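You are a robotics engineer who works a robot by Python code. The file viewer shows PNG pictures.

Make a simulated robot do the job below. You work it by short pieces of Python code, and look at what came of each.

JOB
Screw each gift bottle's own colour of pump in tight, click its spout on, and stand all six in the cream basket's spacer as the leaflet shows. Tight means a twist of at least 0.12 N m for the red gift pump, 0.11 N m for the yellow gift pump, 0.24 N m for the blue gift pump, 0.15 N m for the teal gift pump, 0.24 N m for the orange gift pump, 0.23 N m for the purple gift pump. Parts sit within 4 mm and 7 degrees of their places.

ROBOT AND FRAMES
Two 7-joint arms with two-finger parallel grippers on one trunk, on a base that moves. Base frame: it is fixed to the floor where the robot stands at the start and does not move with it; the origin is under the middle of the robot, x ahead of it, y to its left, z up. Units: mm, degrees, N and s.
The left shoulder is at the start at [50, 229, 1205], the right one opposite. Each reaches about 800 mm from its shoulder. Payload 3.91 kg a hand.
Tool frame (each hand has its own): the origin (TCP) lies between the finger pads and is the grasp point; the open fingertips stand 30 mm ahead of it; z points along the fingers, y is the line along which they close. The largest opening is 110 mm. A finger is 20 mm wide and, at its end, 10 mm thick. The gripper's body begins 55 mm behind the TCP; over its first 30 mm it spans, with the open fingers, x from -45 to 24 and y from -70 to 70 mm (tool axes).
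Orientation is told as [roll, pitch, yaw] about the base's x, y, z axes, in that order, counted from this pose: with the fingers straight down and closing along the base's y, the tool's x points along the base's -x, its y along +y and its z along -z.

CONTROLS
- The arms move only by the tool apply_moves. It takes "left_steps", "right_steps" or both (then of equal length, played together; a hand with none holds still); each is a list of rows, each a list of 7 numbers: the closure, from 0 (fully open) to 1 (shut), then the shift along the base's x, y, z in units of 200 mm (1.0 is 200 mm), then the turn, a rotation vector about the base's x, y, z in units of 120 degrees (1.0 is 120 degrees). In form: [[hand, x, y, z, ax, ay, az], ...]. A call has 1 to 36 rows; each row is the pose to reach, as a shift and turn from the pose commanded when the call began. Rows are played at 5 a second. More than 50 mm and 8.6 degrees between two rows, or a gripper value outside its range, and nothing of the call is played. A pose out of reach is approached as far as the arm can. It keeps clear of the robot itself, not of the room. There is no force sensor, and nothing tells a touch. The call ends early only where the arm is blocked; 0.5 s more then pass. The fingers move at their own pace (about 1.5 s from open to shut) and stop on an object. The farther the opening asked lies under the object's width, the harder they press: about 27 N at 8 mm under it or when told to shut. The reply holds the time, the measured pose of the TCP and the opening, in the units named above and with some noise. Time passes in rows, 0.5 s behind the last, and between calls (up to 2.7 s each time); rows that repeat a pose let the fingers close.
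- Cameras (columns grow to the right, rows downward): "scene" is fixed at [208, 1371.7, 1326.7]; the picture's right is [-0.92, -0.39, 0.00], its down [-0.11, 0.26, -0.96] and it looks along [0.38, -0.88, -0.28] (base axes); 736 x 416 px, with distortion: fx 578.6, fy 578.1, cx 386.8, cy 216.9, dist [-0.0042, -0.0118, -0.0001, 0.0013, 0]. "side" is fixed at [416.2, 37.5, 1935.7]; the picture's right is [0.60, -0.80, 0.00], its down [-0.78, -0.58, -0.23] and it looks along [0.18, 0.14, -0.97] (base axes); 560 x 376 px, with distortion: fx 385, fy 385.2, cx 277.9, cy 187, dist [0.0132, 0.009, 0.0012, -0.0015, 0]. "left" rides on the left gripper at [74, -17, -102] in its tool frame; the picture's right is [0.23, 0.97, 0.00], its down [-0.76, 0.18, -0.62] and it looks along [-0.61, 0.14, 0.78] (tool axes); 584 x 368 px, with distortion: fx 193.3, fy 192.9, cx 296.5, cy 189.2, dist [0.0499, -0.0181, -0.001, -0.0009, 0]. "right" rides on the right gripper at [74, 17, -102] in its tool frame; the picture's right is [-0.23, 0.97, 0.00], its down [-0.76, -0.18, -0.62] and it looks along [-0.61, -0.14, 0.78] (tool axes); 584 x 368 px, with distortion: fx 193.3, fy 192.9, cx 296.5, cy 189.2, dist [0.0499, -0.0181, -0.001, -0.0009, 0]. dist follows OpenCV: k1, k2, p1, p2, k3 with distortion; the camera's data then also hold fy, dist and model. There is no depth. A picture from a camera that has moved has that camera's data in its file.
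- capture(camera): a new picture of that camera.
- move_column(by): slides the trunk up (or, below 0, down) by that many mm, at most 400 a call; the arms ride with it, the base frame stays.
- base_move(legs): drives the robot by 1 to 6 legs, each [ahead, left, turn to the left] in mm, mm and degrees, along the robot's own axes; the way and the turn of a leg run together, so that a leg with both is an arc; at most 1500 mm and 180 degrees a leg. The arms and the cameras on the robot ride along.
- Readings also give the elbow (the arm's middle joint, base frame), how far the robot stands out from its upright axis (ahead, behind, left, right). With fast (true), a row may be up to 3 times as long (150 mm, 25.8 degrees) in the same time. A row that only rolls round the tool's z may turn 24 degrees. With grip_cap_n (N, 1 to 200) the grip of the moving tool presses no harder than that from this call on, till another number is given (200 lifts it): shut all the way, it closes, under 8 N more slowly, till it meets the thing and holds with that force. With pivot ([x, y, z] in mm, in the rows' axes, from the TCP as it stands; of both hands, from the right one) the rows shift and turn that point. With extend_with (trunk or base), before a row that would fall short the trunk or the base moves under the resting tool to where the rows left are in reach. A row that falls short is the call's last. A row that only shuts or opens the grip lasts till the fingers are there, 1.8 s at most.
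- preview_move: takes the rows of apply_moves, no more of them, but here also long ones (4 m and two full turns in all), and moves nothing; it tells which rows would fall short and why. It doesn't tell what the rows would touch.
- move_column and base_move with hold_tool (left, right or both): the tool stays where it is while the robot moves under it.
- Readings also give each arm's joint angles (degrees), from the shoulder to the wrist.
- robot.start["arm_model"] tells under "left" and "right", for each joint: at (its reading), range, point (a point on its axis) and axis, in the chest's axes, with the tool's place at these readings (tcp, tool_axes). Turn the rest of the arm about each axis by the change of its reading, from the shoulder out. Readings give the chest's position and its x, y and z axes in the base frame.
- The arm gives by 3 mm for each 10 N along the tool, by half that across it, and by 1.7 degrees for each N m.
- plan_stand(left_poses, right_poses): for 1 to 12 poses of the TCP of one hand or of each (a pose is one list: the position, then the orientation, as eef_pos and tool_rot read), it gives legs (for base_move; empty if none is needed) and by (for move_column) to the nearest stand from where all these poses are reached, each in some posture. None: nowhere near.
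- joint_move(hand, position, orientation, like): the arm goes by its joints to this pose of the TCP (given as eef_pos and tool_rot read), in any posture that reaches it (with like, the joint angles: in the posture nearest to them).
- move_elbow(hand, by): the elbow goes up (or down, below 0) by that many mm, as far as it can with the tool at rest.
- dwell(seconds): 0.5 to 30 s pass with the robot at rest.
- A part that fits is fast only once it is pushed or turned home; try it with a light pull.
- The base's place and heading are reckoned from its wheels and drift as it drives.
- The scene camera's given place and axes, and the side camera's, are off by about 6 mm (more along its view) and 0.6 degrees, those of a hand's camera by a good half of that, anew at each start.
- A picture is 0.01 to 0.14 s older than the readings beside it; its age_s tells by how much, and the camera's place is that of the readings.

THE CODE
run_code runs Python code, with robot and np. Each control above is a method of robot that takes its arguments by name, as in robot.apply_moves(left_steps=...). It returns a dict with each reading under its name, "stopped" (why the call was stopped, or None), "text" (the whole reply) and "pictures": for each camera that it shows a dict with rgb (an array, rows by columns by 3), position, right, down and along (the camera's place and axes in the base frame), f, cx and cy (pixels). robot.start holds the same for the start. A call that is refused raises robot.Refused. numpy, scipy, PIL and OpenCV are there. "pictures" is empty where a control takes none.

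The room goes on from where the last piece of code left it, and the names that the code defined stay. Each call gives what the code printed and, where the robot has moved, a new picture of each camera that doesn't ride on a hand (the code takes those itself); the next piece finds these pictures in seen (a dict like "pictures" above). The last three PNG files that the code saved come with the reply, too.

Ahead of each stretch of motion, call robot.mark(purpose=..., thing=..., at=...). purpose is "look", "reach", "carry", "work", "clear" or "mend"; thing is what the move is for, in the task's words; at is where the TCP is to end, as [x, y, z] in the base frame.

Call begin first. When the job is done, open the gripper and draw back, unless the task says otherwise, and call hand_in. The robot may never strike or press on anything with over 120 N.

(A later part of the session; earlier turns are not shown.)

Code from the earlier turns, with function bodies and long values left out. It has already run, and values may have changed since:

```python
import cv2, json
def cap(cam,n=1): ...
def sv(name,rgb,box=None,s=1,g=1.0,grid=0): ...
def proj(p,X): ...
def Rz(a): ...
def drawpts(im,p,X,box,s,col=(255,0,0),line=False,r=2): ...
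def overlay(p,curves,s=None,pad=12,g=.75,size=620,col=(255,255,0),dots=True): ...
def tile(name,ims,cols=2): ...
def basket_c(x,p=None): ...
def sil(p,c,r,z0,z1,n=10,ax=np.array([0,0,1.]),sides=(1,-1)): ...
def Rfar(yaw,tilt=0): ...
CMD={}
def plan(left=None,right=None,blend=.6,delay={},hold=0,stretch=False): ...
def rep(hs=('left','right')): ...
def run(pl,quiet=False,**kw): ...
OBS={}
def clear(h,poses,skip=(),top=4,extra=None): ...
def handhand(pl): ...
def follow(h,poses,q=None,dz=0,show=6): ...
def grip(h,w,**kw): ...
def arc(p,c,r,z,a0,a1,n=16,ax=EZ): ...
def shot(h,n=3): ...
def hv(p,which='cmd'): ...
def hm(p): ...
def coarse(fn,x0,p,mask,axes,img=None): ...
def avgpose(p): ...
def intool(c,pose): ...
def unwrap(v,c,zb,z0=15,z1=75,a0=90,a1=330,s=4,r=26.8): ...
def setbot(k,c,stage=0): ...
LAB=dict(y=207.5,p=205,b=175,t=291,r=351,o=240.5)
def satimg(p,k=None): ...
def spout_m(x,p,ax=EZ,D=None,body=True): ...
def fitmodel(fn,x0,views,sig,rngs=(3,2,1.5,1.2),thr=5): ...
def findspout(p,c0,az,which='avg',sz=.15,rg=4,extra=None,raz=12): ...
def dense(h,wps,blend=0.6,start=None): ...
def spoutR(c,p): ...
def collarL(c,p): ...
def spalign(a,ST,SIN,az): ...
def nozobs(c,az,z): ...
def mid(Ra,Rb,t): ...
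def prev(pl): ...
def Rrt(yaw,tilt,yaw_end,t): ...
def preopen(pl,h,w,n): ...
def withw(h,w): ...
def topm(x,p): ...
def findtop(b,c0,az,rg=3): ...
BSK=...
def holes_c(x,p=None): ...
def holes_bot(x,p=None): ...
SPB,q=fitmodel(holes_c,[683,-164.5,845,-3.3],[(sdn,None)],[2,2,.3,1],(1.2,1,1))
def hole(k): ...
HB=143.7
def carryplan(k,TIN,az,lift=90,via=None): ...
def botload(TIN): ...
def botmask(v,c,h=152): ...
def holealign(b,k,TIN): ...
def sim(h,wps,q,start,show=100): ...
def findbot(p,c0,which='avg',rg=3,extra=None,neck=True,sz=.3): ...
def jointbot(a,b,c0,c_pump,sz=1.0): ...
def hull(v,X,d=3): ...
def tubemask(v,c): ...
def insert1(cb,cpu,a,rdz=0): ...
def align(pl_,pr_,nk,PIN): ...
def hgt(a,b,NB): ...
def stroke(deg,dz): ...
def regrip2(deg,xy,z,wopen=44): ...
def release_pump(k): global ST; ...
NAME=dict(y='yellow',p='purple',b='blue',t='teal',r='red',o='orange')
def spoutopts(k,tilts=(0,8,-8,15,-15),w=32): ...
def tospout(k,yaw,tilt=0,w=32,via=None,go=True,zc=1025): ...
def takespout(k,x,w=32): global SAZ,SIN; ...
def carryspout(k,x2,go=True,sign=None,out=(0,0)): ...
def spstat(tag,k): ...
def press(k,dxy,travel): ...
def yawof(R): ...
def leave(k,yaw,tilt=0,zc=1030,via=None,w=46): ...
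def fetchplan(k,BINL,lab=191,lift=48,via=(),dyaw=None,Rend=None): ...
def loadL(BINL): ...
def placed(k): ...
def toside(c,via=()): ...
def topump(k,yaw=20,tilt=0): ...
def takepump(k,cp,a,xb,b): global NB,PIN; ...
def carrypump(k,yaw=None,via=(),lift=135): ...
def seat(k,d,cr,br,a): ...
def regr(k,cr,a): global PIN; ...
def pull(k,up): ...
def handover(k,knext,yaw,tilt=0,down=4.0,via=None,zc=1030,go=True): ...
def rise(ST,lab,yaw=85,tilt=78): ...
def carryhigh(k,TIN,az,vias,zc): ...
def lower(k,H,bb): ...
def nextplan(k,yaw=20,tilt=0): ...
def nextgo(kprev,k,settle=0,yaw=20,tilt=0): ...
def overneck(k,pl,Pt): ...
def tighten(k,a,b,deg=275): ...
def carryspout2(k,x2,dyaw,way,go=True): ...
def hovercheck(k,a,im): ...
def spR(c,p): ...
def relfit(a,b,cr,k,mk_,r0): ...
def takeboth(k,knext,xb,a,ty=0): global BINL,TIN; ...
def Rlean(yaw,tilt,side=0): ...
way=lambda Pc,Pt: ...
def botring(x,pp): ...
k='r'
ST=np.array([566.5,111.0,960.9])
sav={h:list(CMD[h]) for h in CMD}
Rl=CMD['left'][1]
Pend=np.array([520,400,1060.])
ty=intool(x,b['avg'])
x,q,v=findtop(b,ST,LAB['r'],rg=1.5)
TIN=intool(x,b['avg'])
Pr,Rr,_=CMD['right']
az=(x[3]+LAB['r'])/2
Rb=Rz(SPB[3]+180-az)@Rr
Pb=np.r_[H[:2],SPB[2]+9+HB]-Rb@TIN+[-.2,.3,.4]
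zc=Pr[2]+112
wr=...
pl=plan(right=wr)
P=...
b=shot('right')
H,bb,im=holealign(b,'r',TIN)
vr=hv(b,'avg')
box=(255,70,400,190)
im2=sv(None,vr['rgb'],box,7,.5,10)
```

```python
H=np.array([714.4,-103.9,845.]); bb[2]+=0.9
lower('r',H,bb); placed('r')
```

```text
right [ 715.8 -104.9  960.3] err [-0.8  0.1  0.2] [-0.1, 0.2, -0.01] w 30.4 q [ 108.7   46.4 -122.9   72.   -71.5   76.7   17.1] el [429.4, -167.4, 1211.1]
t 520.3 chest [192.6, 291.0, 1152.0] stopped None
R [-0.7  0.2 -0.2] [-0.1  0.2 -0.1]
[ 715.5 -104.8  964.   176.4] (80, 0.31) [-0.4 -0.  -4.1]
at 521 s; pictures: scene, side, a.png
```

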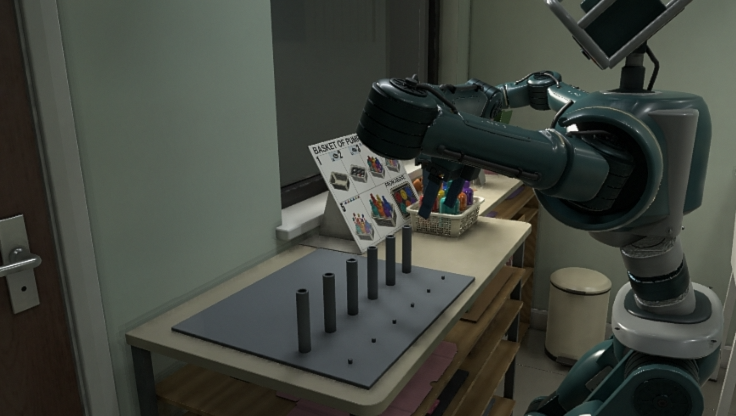

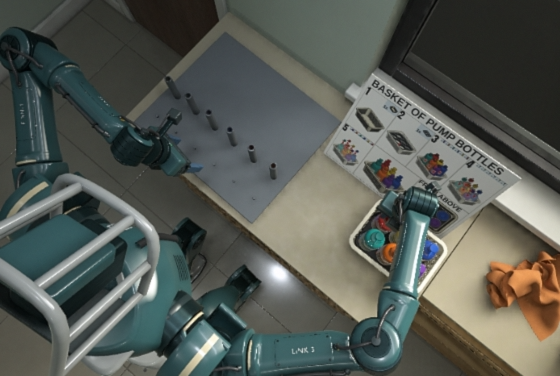

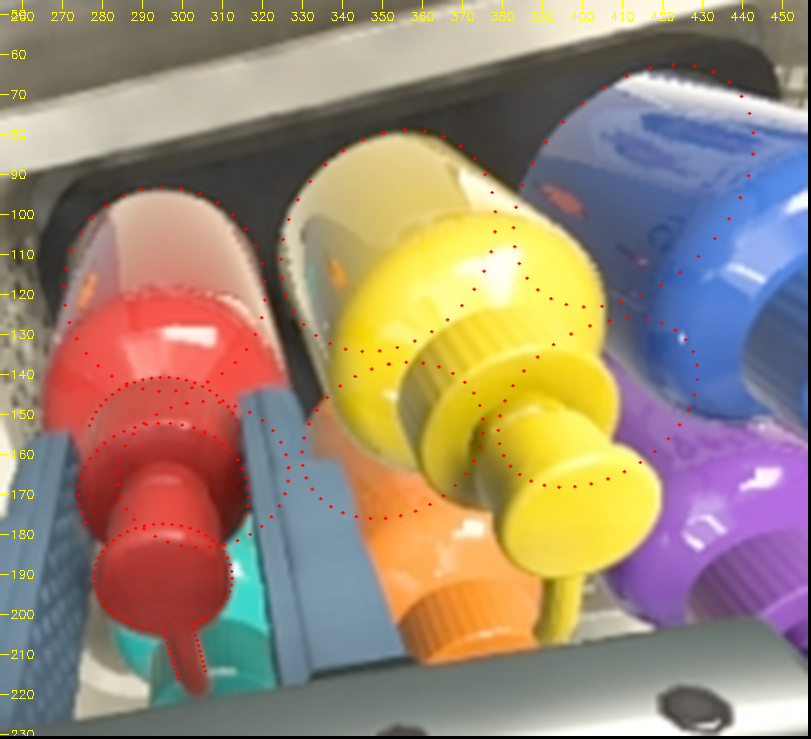

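```python
Pr,Rr,_=CMD['right']; Pe=np.array([560,-170,1070.]); Re=Rfar(-3,42)
withw('right',42)
pl=plan(right=[(Pr+[0,0,62],None,None,26),(np.array([650,-135,1055.]),mid(Rr,Re,.4),60,36),(Pe,Re,90,30)])
clear('right',pl['right'],top=5); follow('right',pl['right'],show=3); prev(pl); withw('right',20)
robot.mark(purpose='clear',thing='red gift bottle',at=Pe.tolist())
grip('right',42,quiet=True); run(pl)
b=shot('right',6); b['avg']=avgpose(b); vr=hv(b,'avg')
sv('a.png',b['rgb'],s=2,g=.8)
C=[spout_m([*hole(k)[:2],969.5,177.1],vr,body=False) for k in 'rybtop']
tile('b.png',[overlay(vr,sum(C,[]),s=7,pad=25,g=.8,col=(255,255,255))],1)
sv('c.png',cap('side',4)['rgb'],(335,80,535,310),5,.85);
```

```text
right clearance [('bot_r', (5.1, 'finger', 0)), ('bot_y', (13.4, 'finger', 0)), ('noz_r', (17.7, 'finger', 1)), ('noz_y', (23.5, 'finger', 0)), ('bot_t', (33.0, 'finger', 0))]
  0 [ 717. -105.  964.] [ 108.   47. -120.   72.  -73.   78.   18.] 0.0 elbow [ 428. -169. 1211.]
  3 [ 699. -113. 1030.] [ 116.   53. -117.   80.  -76.   83.   20.] 0.0 elbow [ 394. -189. 1230.]
  6 [ 612. -150. 1061.] [ 129.   85. -116.  113.  -95.   76.   27.] 0.0 elbow [ 247. -249. 1174.]
  9 [ 560. -170. 1070.] [ 133.  106. -113.  127. -103.   72.   22.] 0.0 elbow [ 163. -239. 1102.]
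10 rows: every row is in reach
right [ 559.4 -171.  1070. ] err [-0.6 -1.   0. ] [0.06, -0.2, -0.03] w 89.7 q [ 137.   106.  -116.   126.5 -103.7   73.6   22.3] el [166.9, -239.5, 1094.1]
t 527.3 chest [192.4, 293.7, 1149.1] stopped None
at 530 s; pictures: scene, side, a.png, b.png, c.png
```

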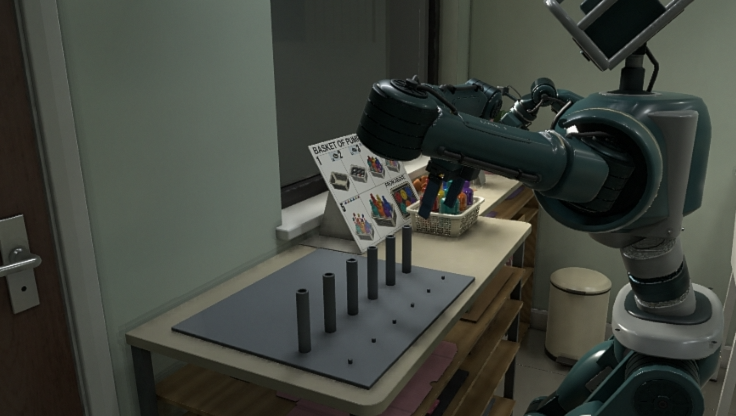

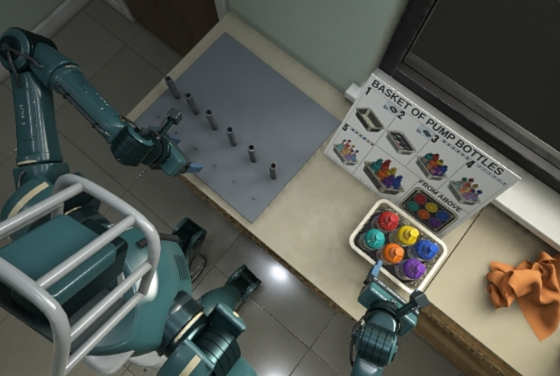

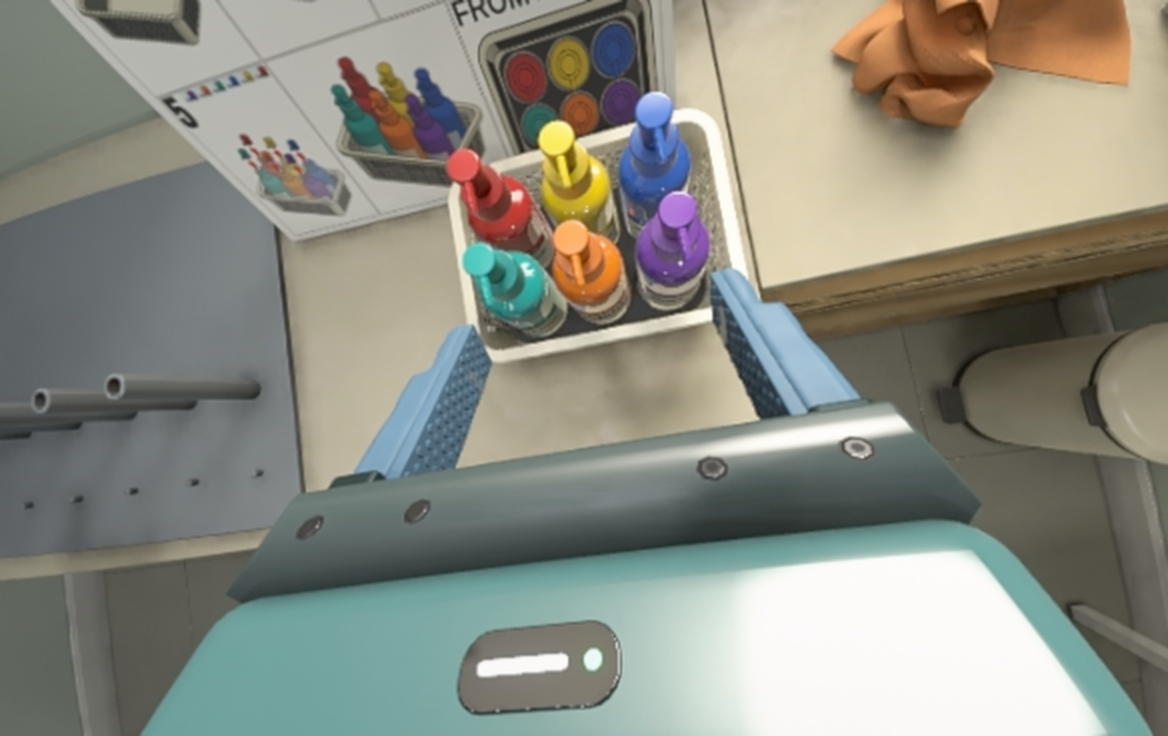

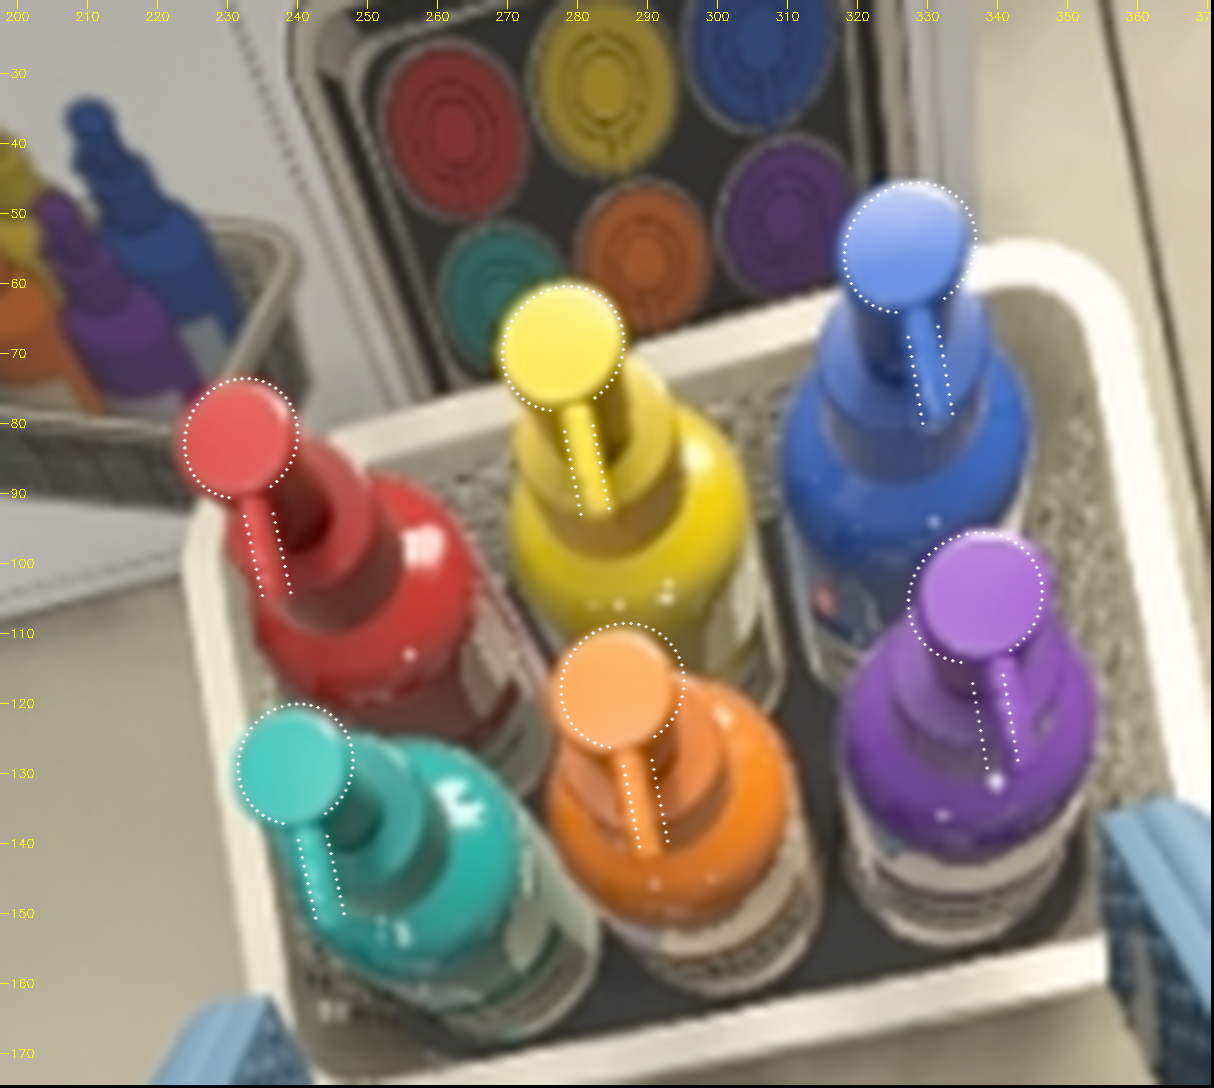

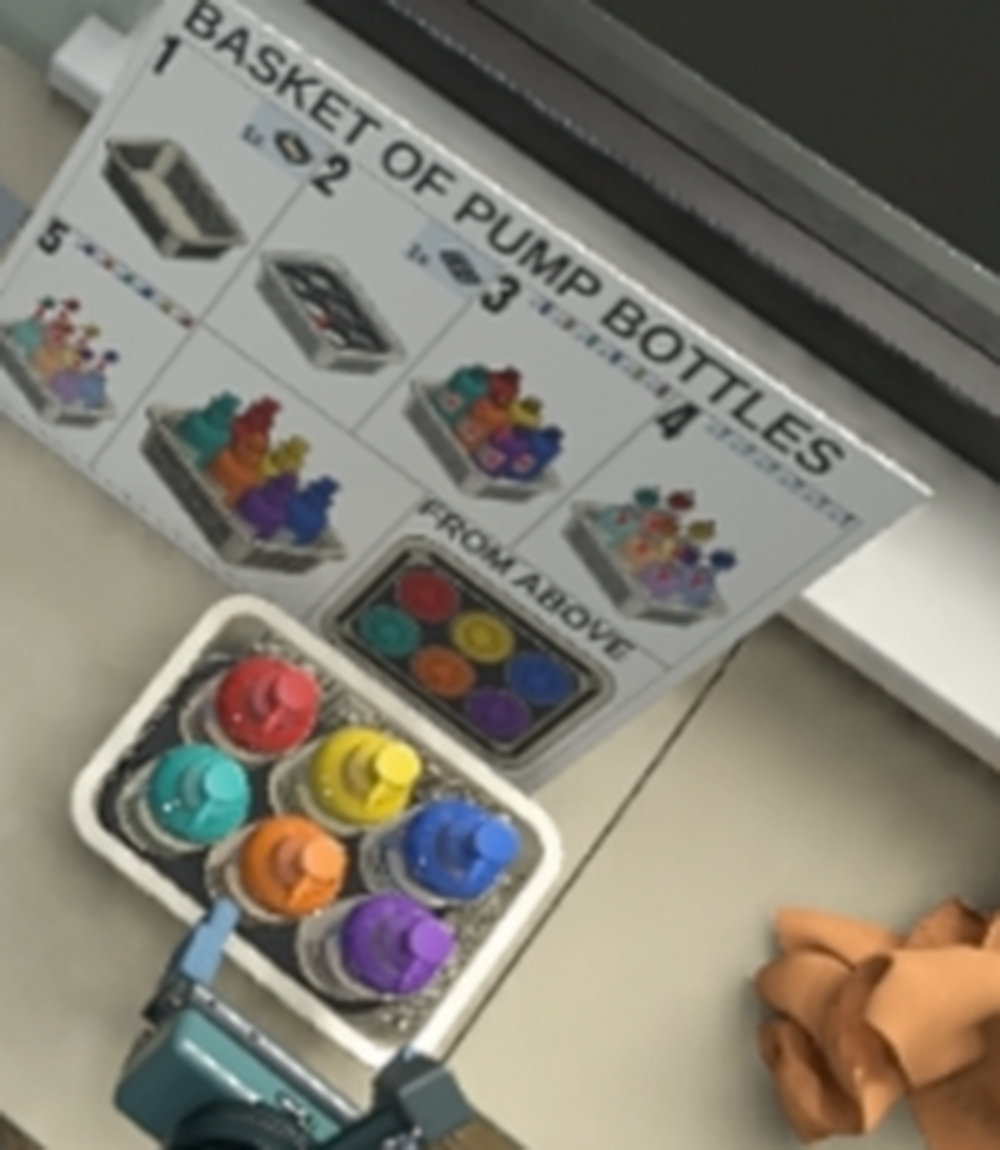

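```python
res={}
for k in 'rybtop':
    c0=np.r_[hole(k)[:2],969.5]; fn=lambda x,pp:spout_m(x,pp,body=False); g=np.arange(-2.4,2.5,.6)
    x=coarse(fn,[*c0,177.1],vr,None,[g,g,[0],[-6,-4,-2,0,2,4,6]]); x,q=fitmodel(fn,x,[(vr,None)],[2,2,.3,4],(1.2,1.0,1.0),thr=3); res[k]=x
    print(NAME[k],'offset from hole',np.round(x[:2]-c0[:2],1),'nozzle off by %.1f deg'%(x[3]-177.1),q)
B,q=fitmodel(lambda x,pp:basket_c(x),BSK,[(vr,hm(b))],[2,2,.5,1]+[.01]*(len(BSK)-4),(3,2,1.5),thr=5); print('basket',B[:4],'was',np.array(BSK)[:4],q)
tile('a.png',[overlay(vr,sum([spout_m(res[k],vr,body=False) for k in res],[])+basket_c(B),s=6,pad=12,g=.8,col=(255,255,255))],1)
s0=robot.start['pictures']; tile('b.png',[s0['scene']['rgb'],cap('scene',2)['rgb'],s0['side']['rgb'],cap('side',2)['rgb']],2); rep()
```

```text
red offset from hole [0.2 1.2] nozzle off by 0.8 deg (63, 0.22)
yellow offset from hole [1.1 0.3] nozzle off by 2.3 deg (64, 0.16)
blue offset from hole [0.8 0.7] nozzle off by 2.4 deg (62, 0.27)
teal offset from hole [-0.3  1.4] nozzle off by 2.6 deg (64, 0.24)
orange offset from hole [-0.3  1.9] nozzle off by 1.6 deg (64, 0.21)
purple offset from hole [ 0.3 -2. ] nozzle off by 5.0 deg (64, 0.34)
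basket [ 683.1 -164.9  889.    -2.9] was [ 684.4 -166.1  888.8   -3. ] (120, 0.19)
left [ 519.8  400.7 1060.1] err [-0.2  0.7  0.1] [0.09, -0.02, -0.25] w 79.9 q [112.7  46.7 -89.4 141.8  92.1 -87.1 -93.3] el [483.2, 713.1, 1237.6]
right [ 559.4 -171.  1070. ] err [-0.6 -1.   0. ] [0.06, -0.2, -0.03] w 89.7 q [ 137.   106.  -116.   126.5 -103.7   73.6   22.3] el [166.9, -239.5, 1094.1]
t 527.3 chest [192.4, 293.7, 1149.1] stopped None
at 534 s; pictures: a.png, b.png
```

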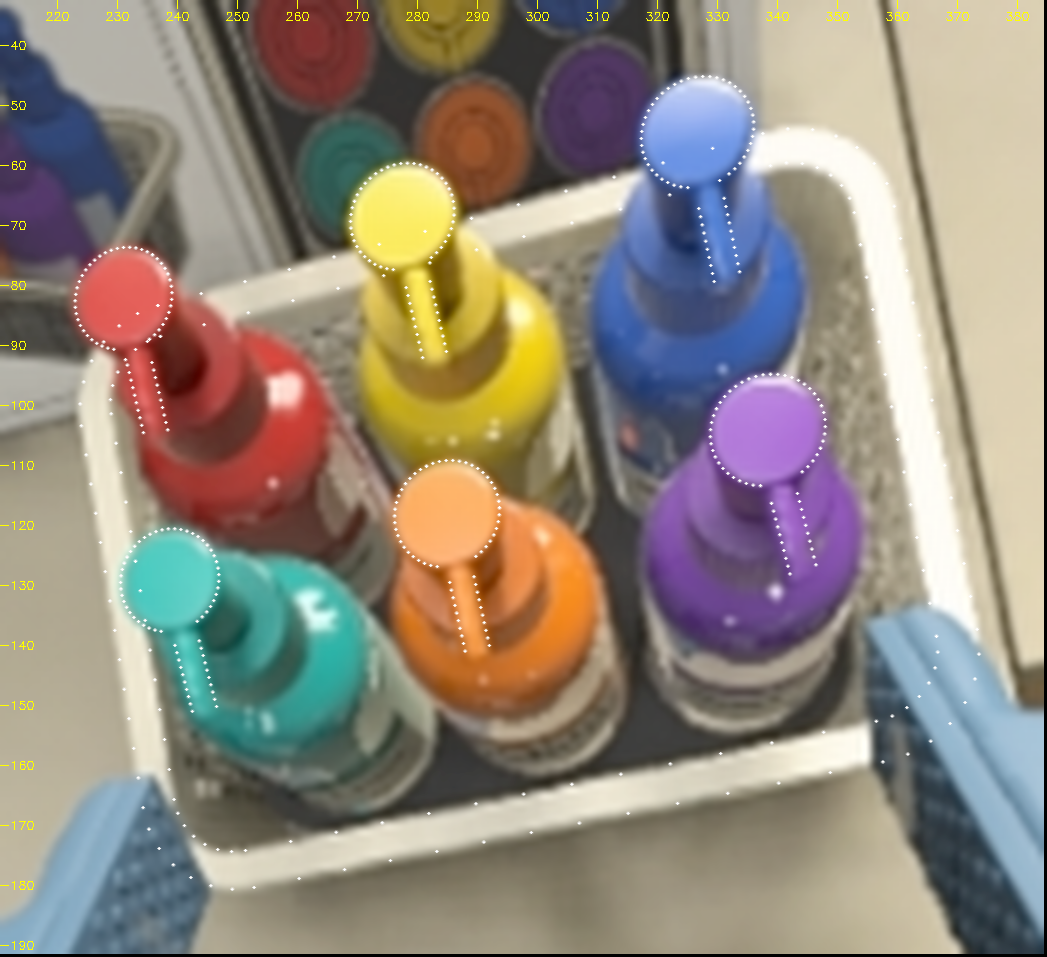

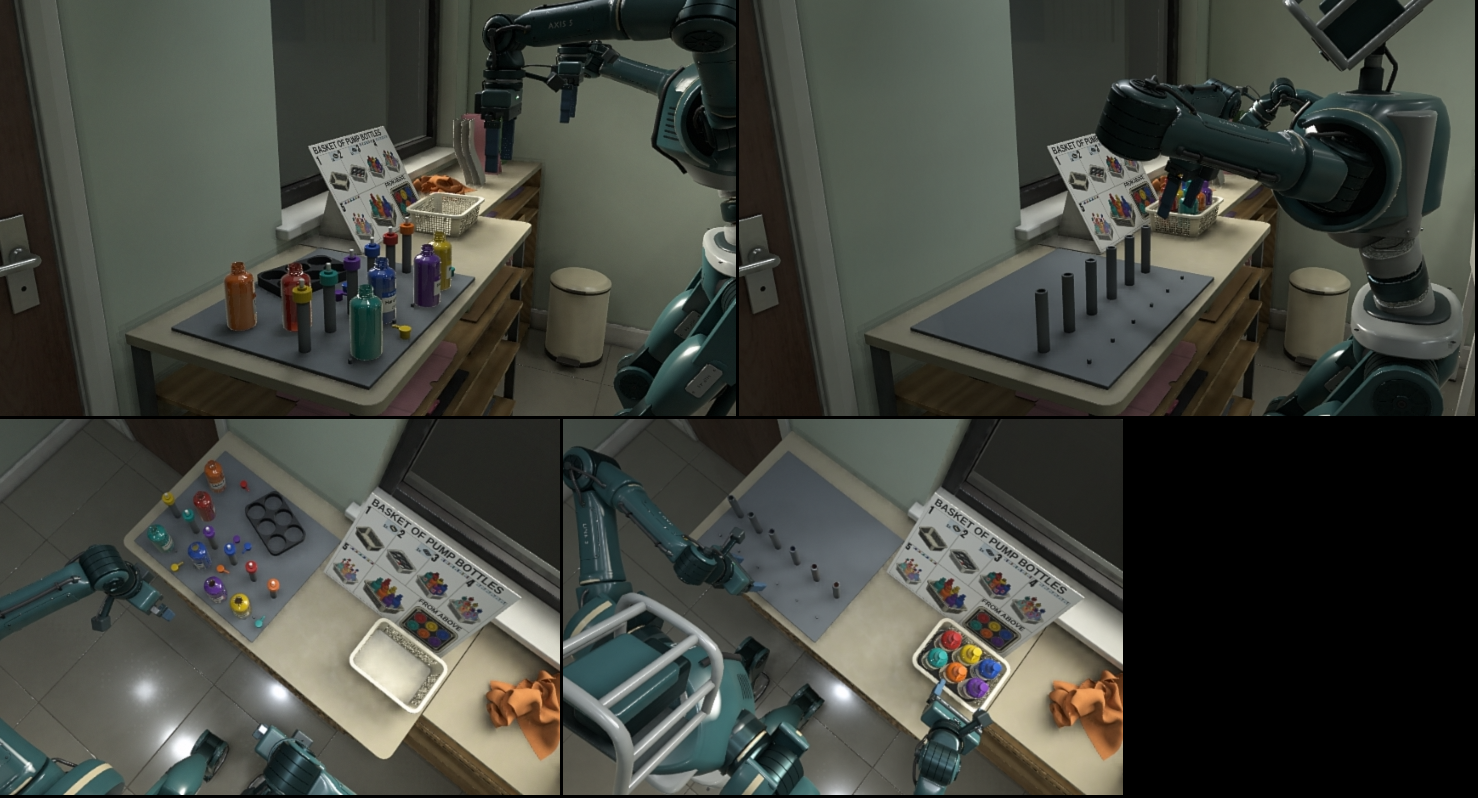

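```python
b=shot('right',16); b['avg']=avgpose(b); vr=hv(b,'avg')
def topview(v,c,z,w=42,s=10):
    u=Rz(177.1)@np.array([1.,0,0]); t=np.array([-u[1],u[0],0]); g1=np.arange(-16,w-6,1/s); g2=np.arange(-16,16,1/s); U,T=np.meshgrid(g1,g2,indexing='ij')
    Z=z-0.7-np.clip(U-8,0,99)*0.143-np.where(U>10.9,1.8,0)
    X=np.stack([c[0]+U*u[0]+T*t[0],c[1]+U*u[1]+T*t[1],Z],-1); uv=proj(v,X.reshape(-1,3)).astype(np.float32)
    im=cv2.remap(v['rgb'],uv[:,0].reshape(U.shape),uv[:,1].reshape(U.shape),cv2.INTER_LANCZOS4); im=np.ascontiguousarray((255*(im/255.)**.8).astype(np.uint8))
    for a_ in(-7,0,7):
        for d_ in np.arange(12,35,1.): cv2.circle(im,(int((16+d_*np.sin(np.radians(a_)))*s),int((16+d_*np.cos(np.radians(a_)))*s)),1,(255,255,255) if a_==0 else (0,0,0),-1)
    return im
tile('a.png',[topview(vr,res[k],969.5) for k in 'rybtop'],3)
for k in 'top':
    H=hole(k); fn=lambda x,pp:[arc(pp,np.array([x[0],x[1],820.3]),26.8,89,60,110,8),arc(pp,np.array([x[0],x[1],820.3]),26.8,89,-110,-60,8)]+sil(pp,np.array([x[0],x[1],820.3]),26.8,28,85,12)
    xx,q=fitmodel(fn,H[:2],[(vr,hm(b))],[2,2],(2.5,2,1.5,1.2),thr=4); print(k,'body offset',np.round(xx-H[:2],1),q)
    if k=='p': tile('b.png',[overlay(vr,fn(xx,vr)+[holes_c(SPB)[i] for i in range(6)][:0],s=10,pad=18,g=.7)],1)
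```

```text
t body offset [-1.5  0.4] (36, 0.32)
o body offset [-0.8  1.8] (40, 0.17)
p body offset [-0.4 -0.5] (36, 0.25)
at 539 s; pictures: a.png, b.png
```

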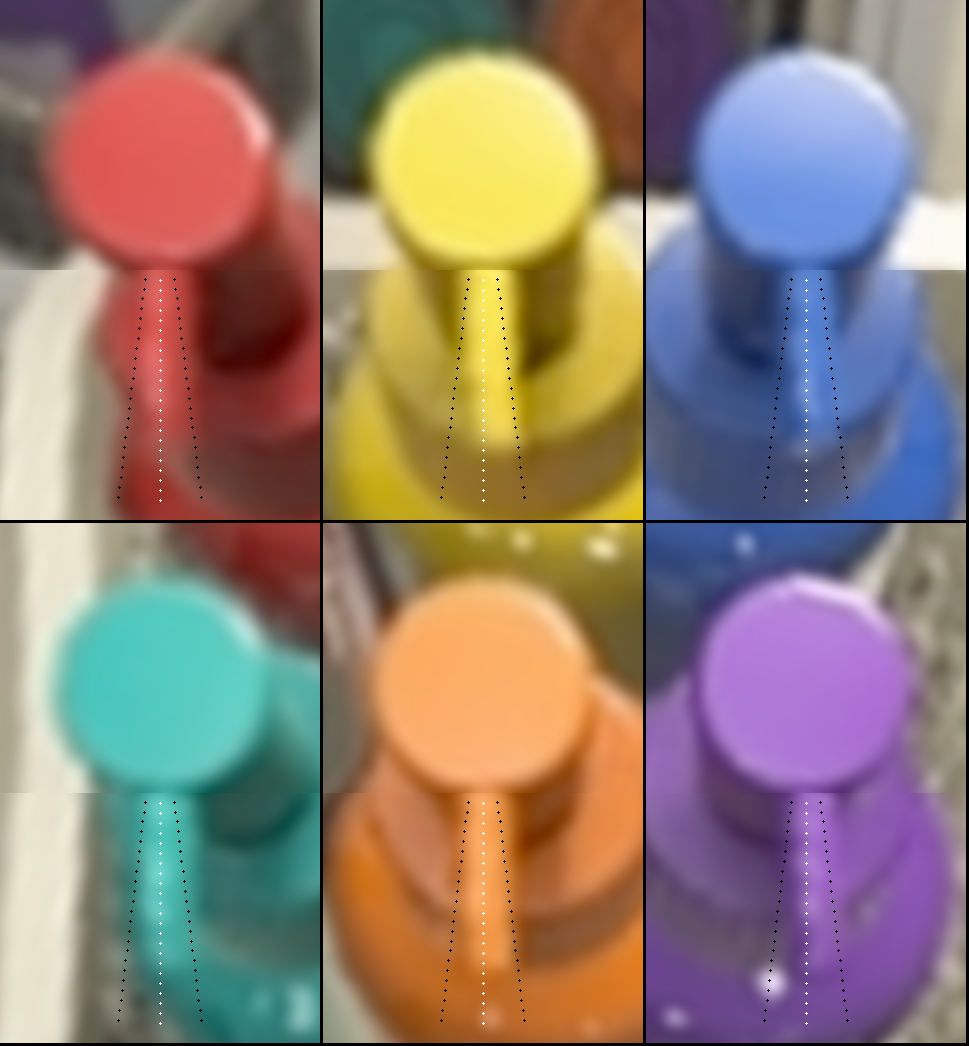

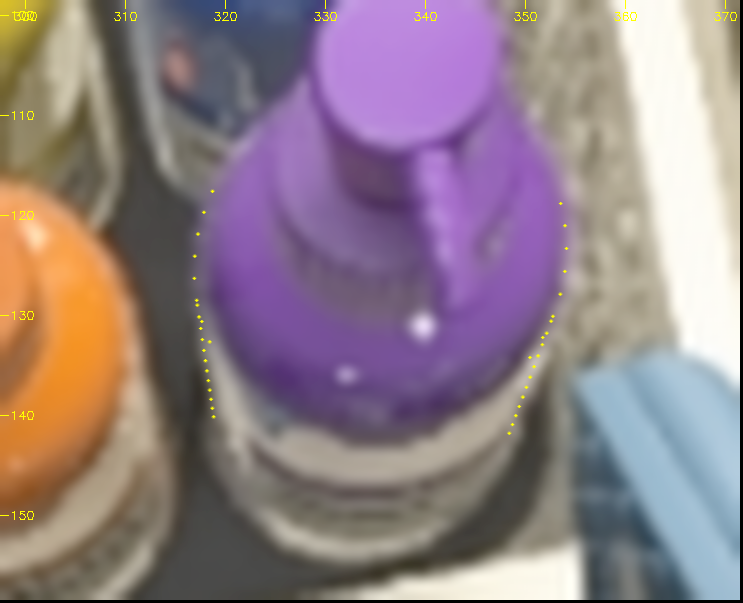

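Request:
hand_in()

```text
Handed in.
```

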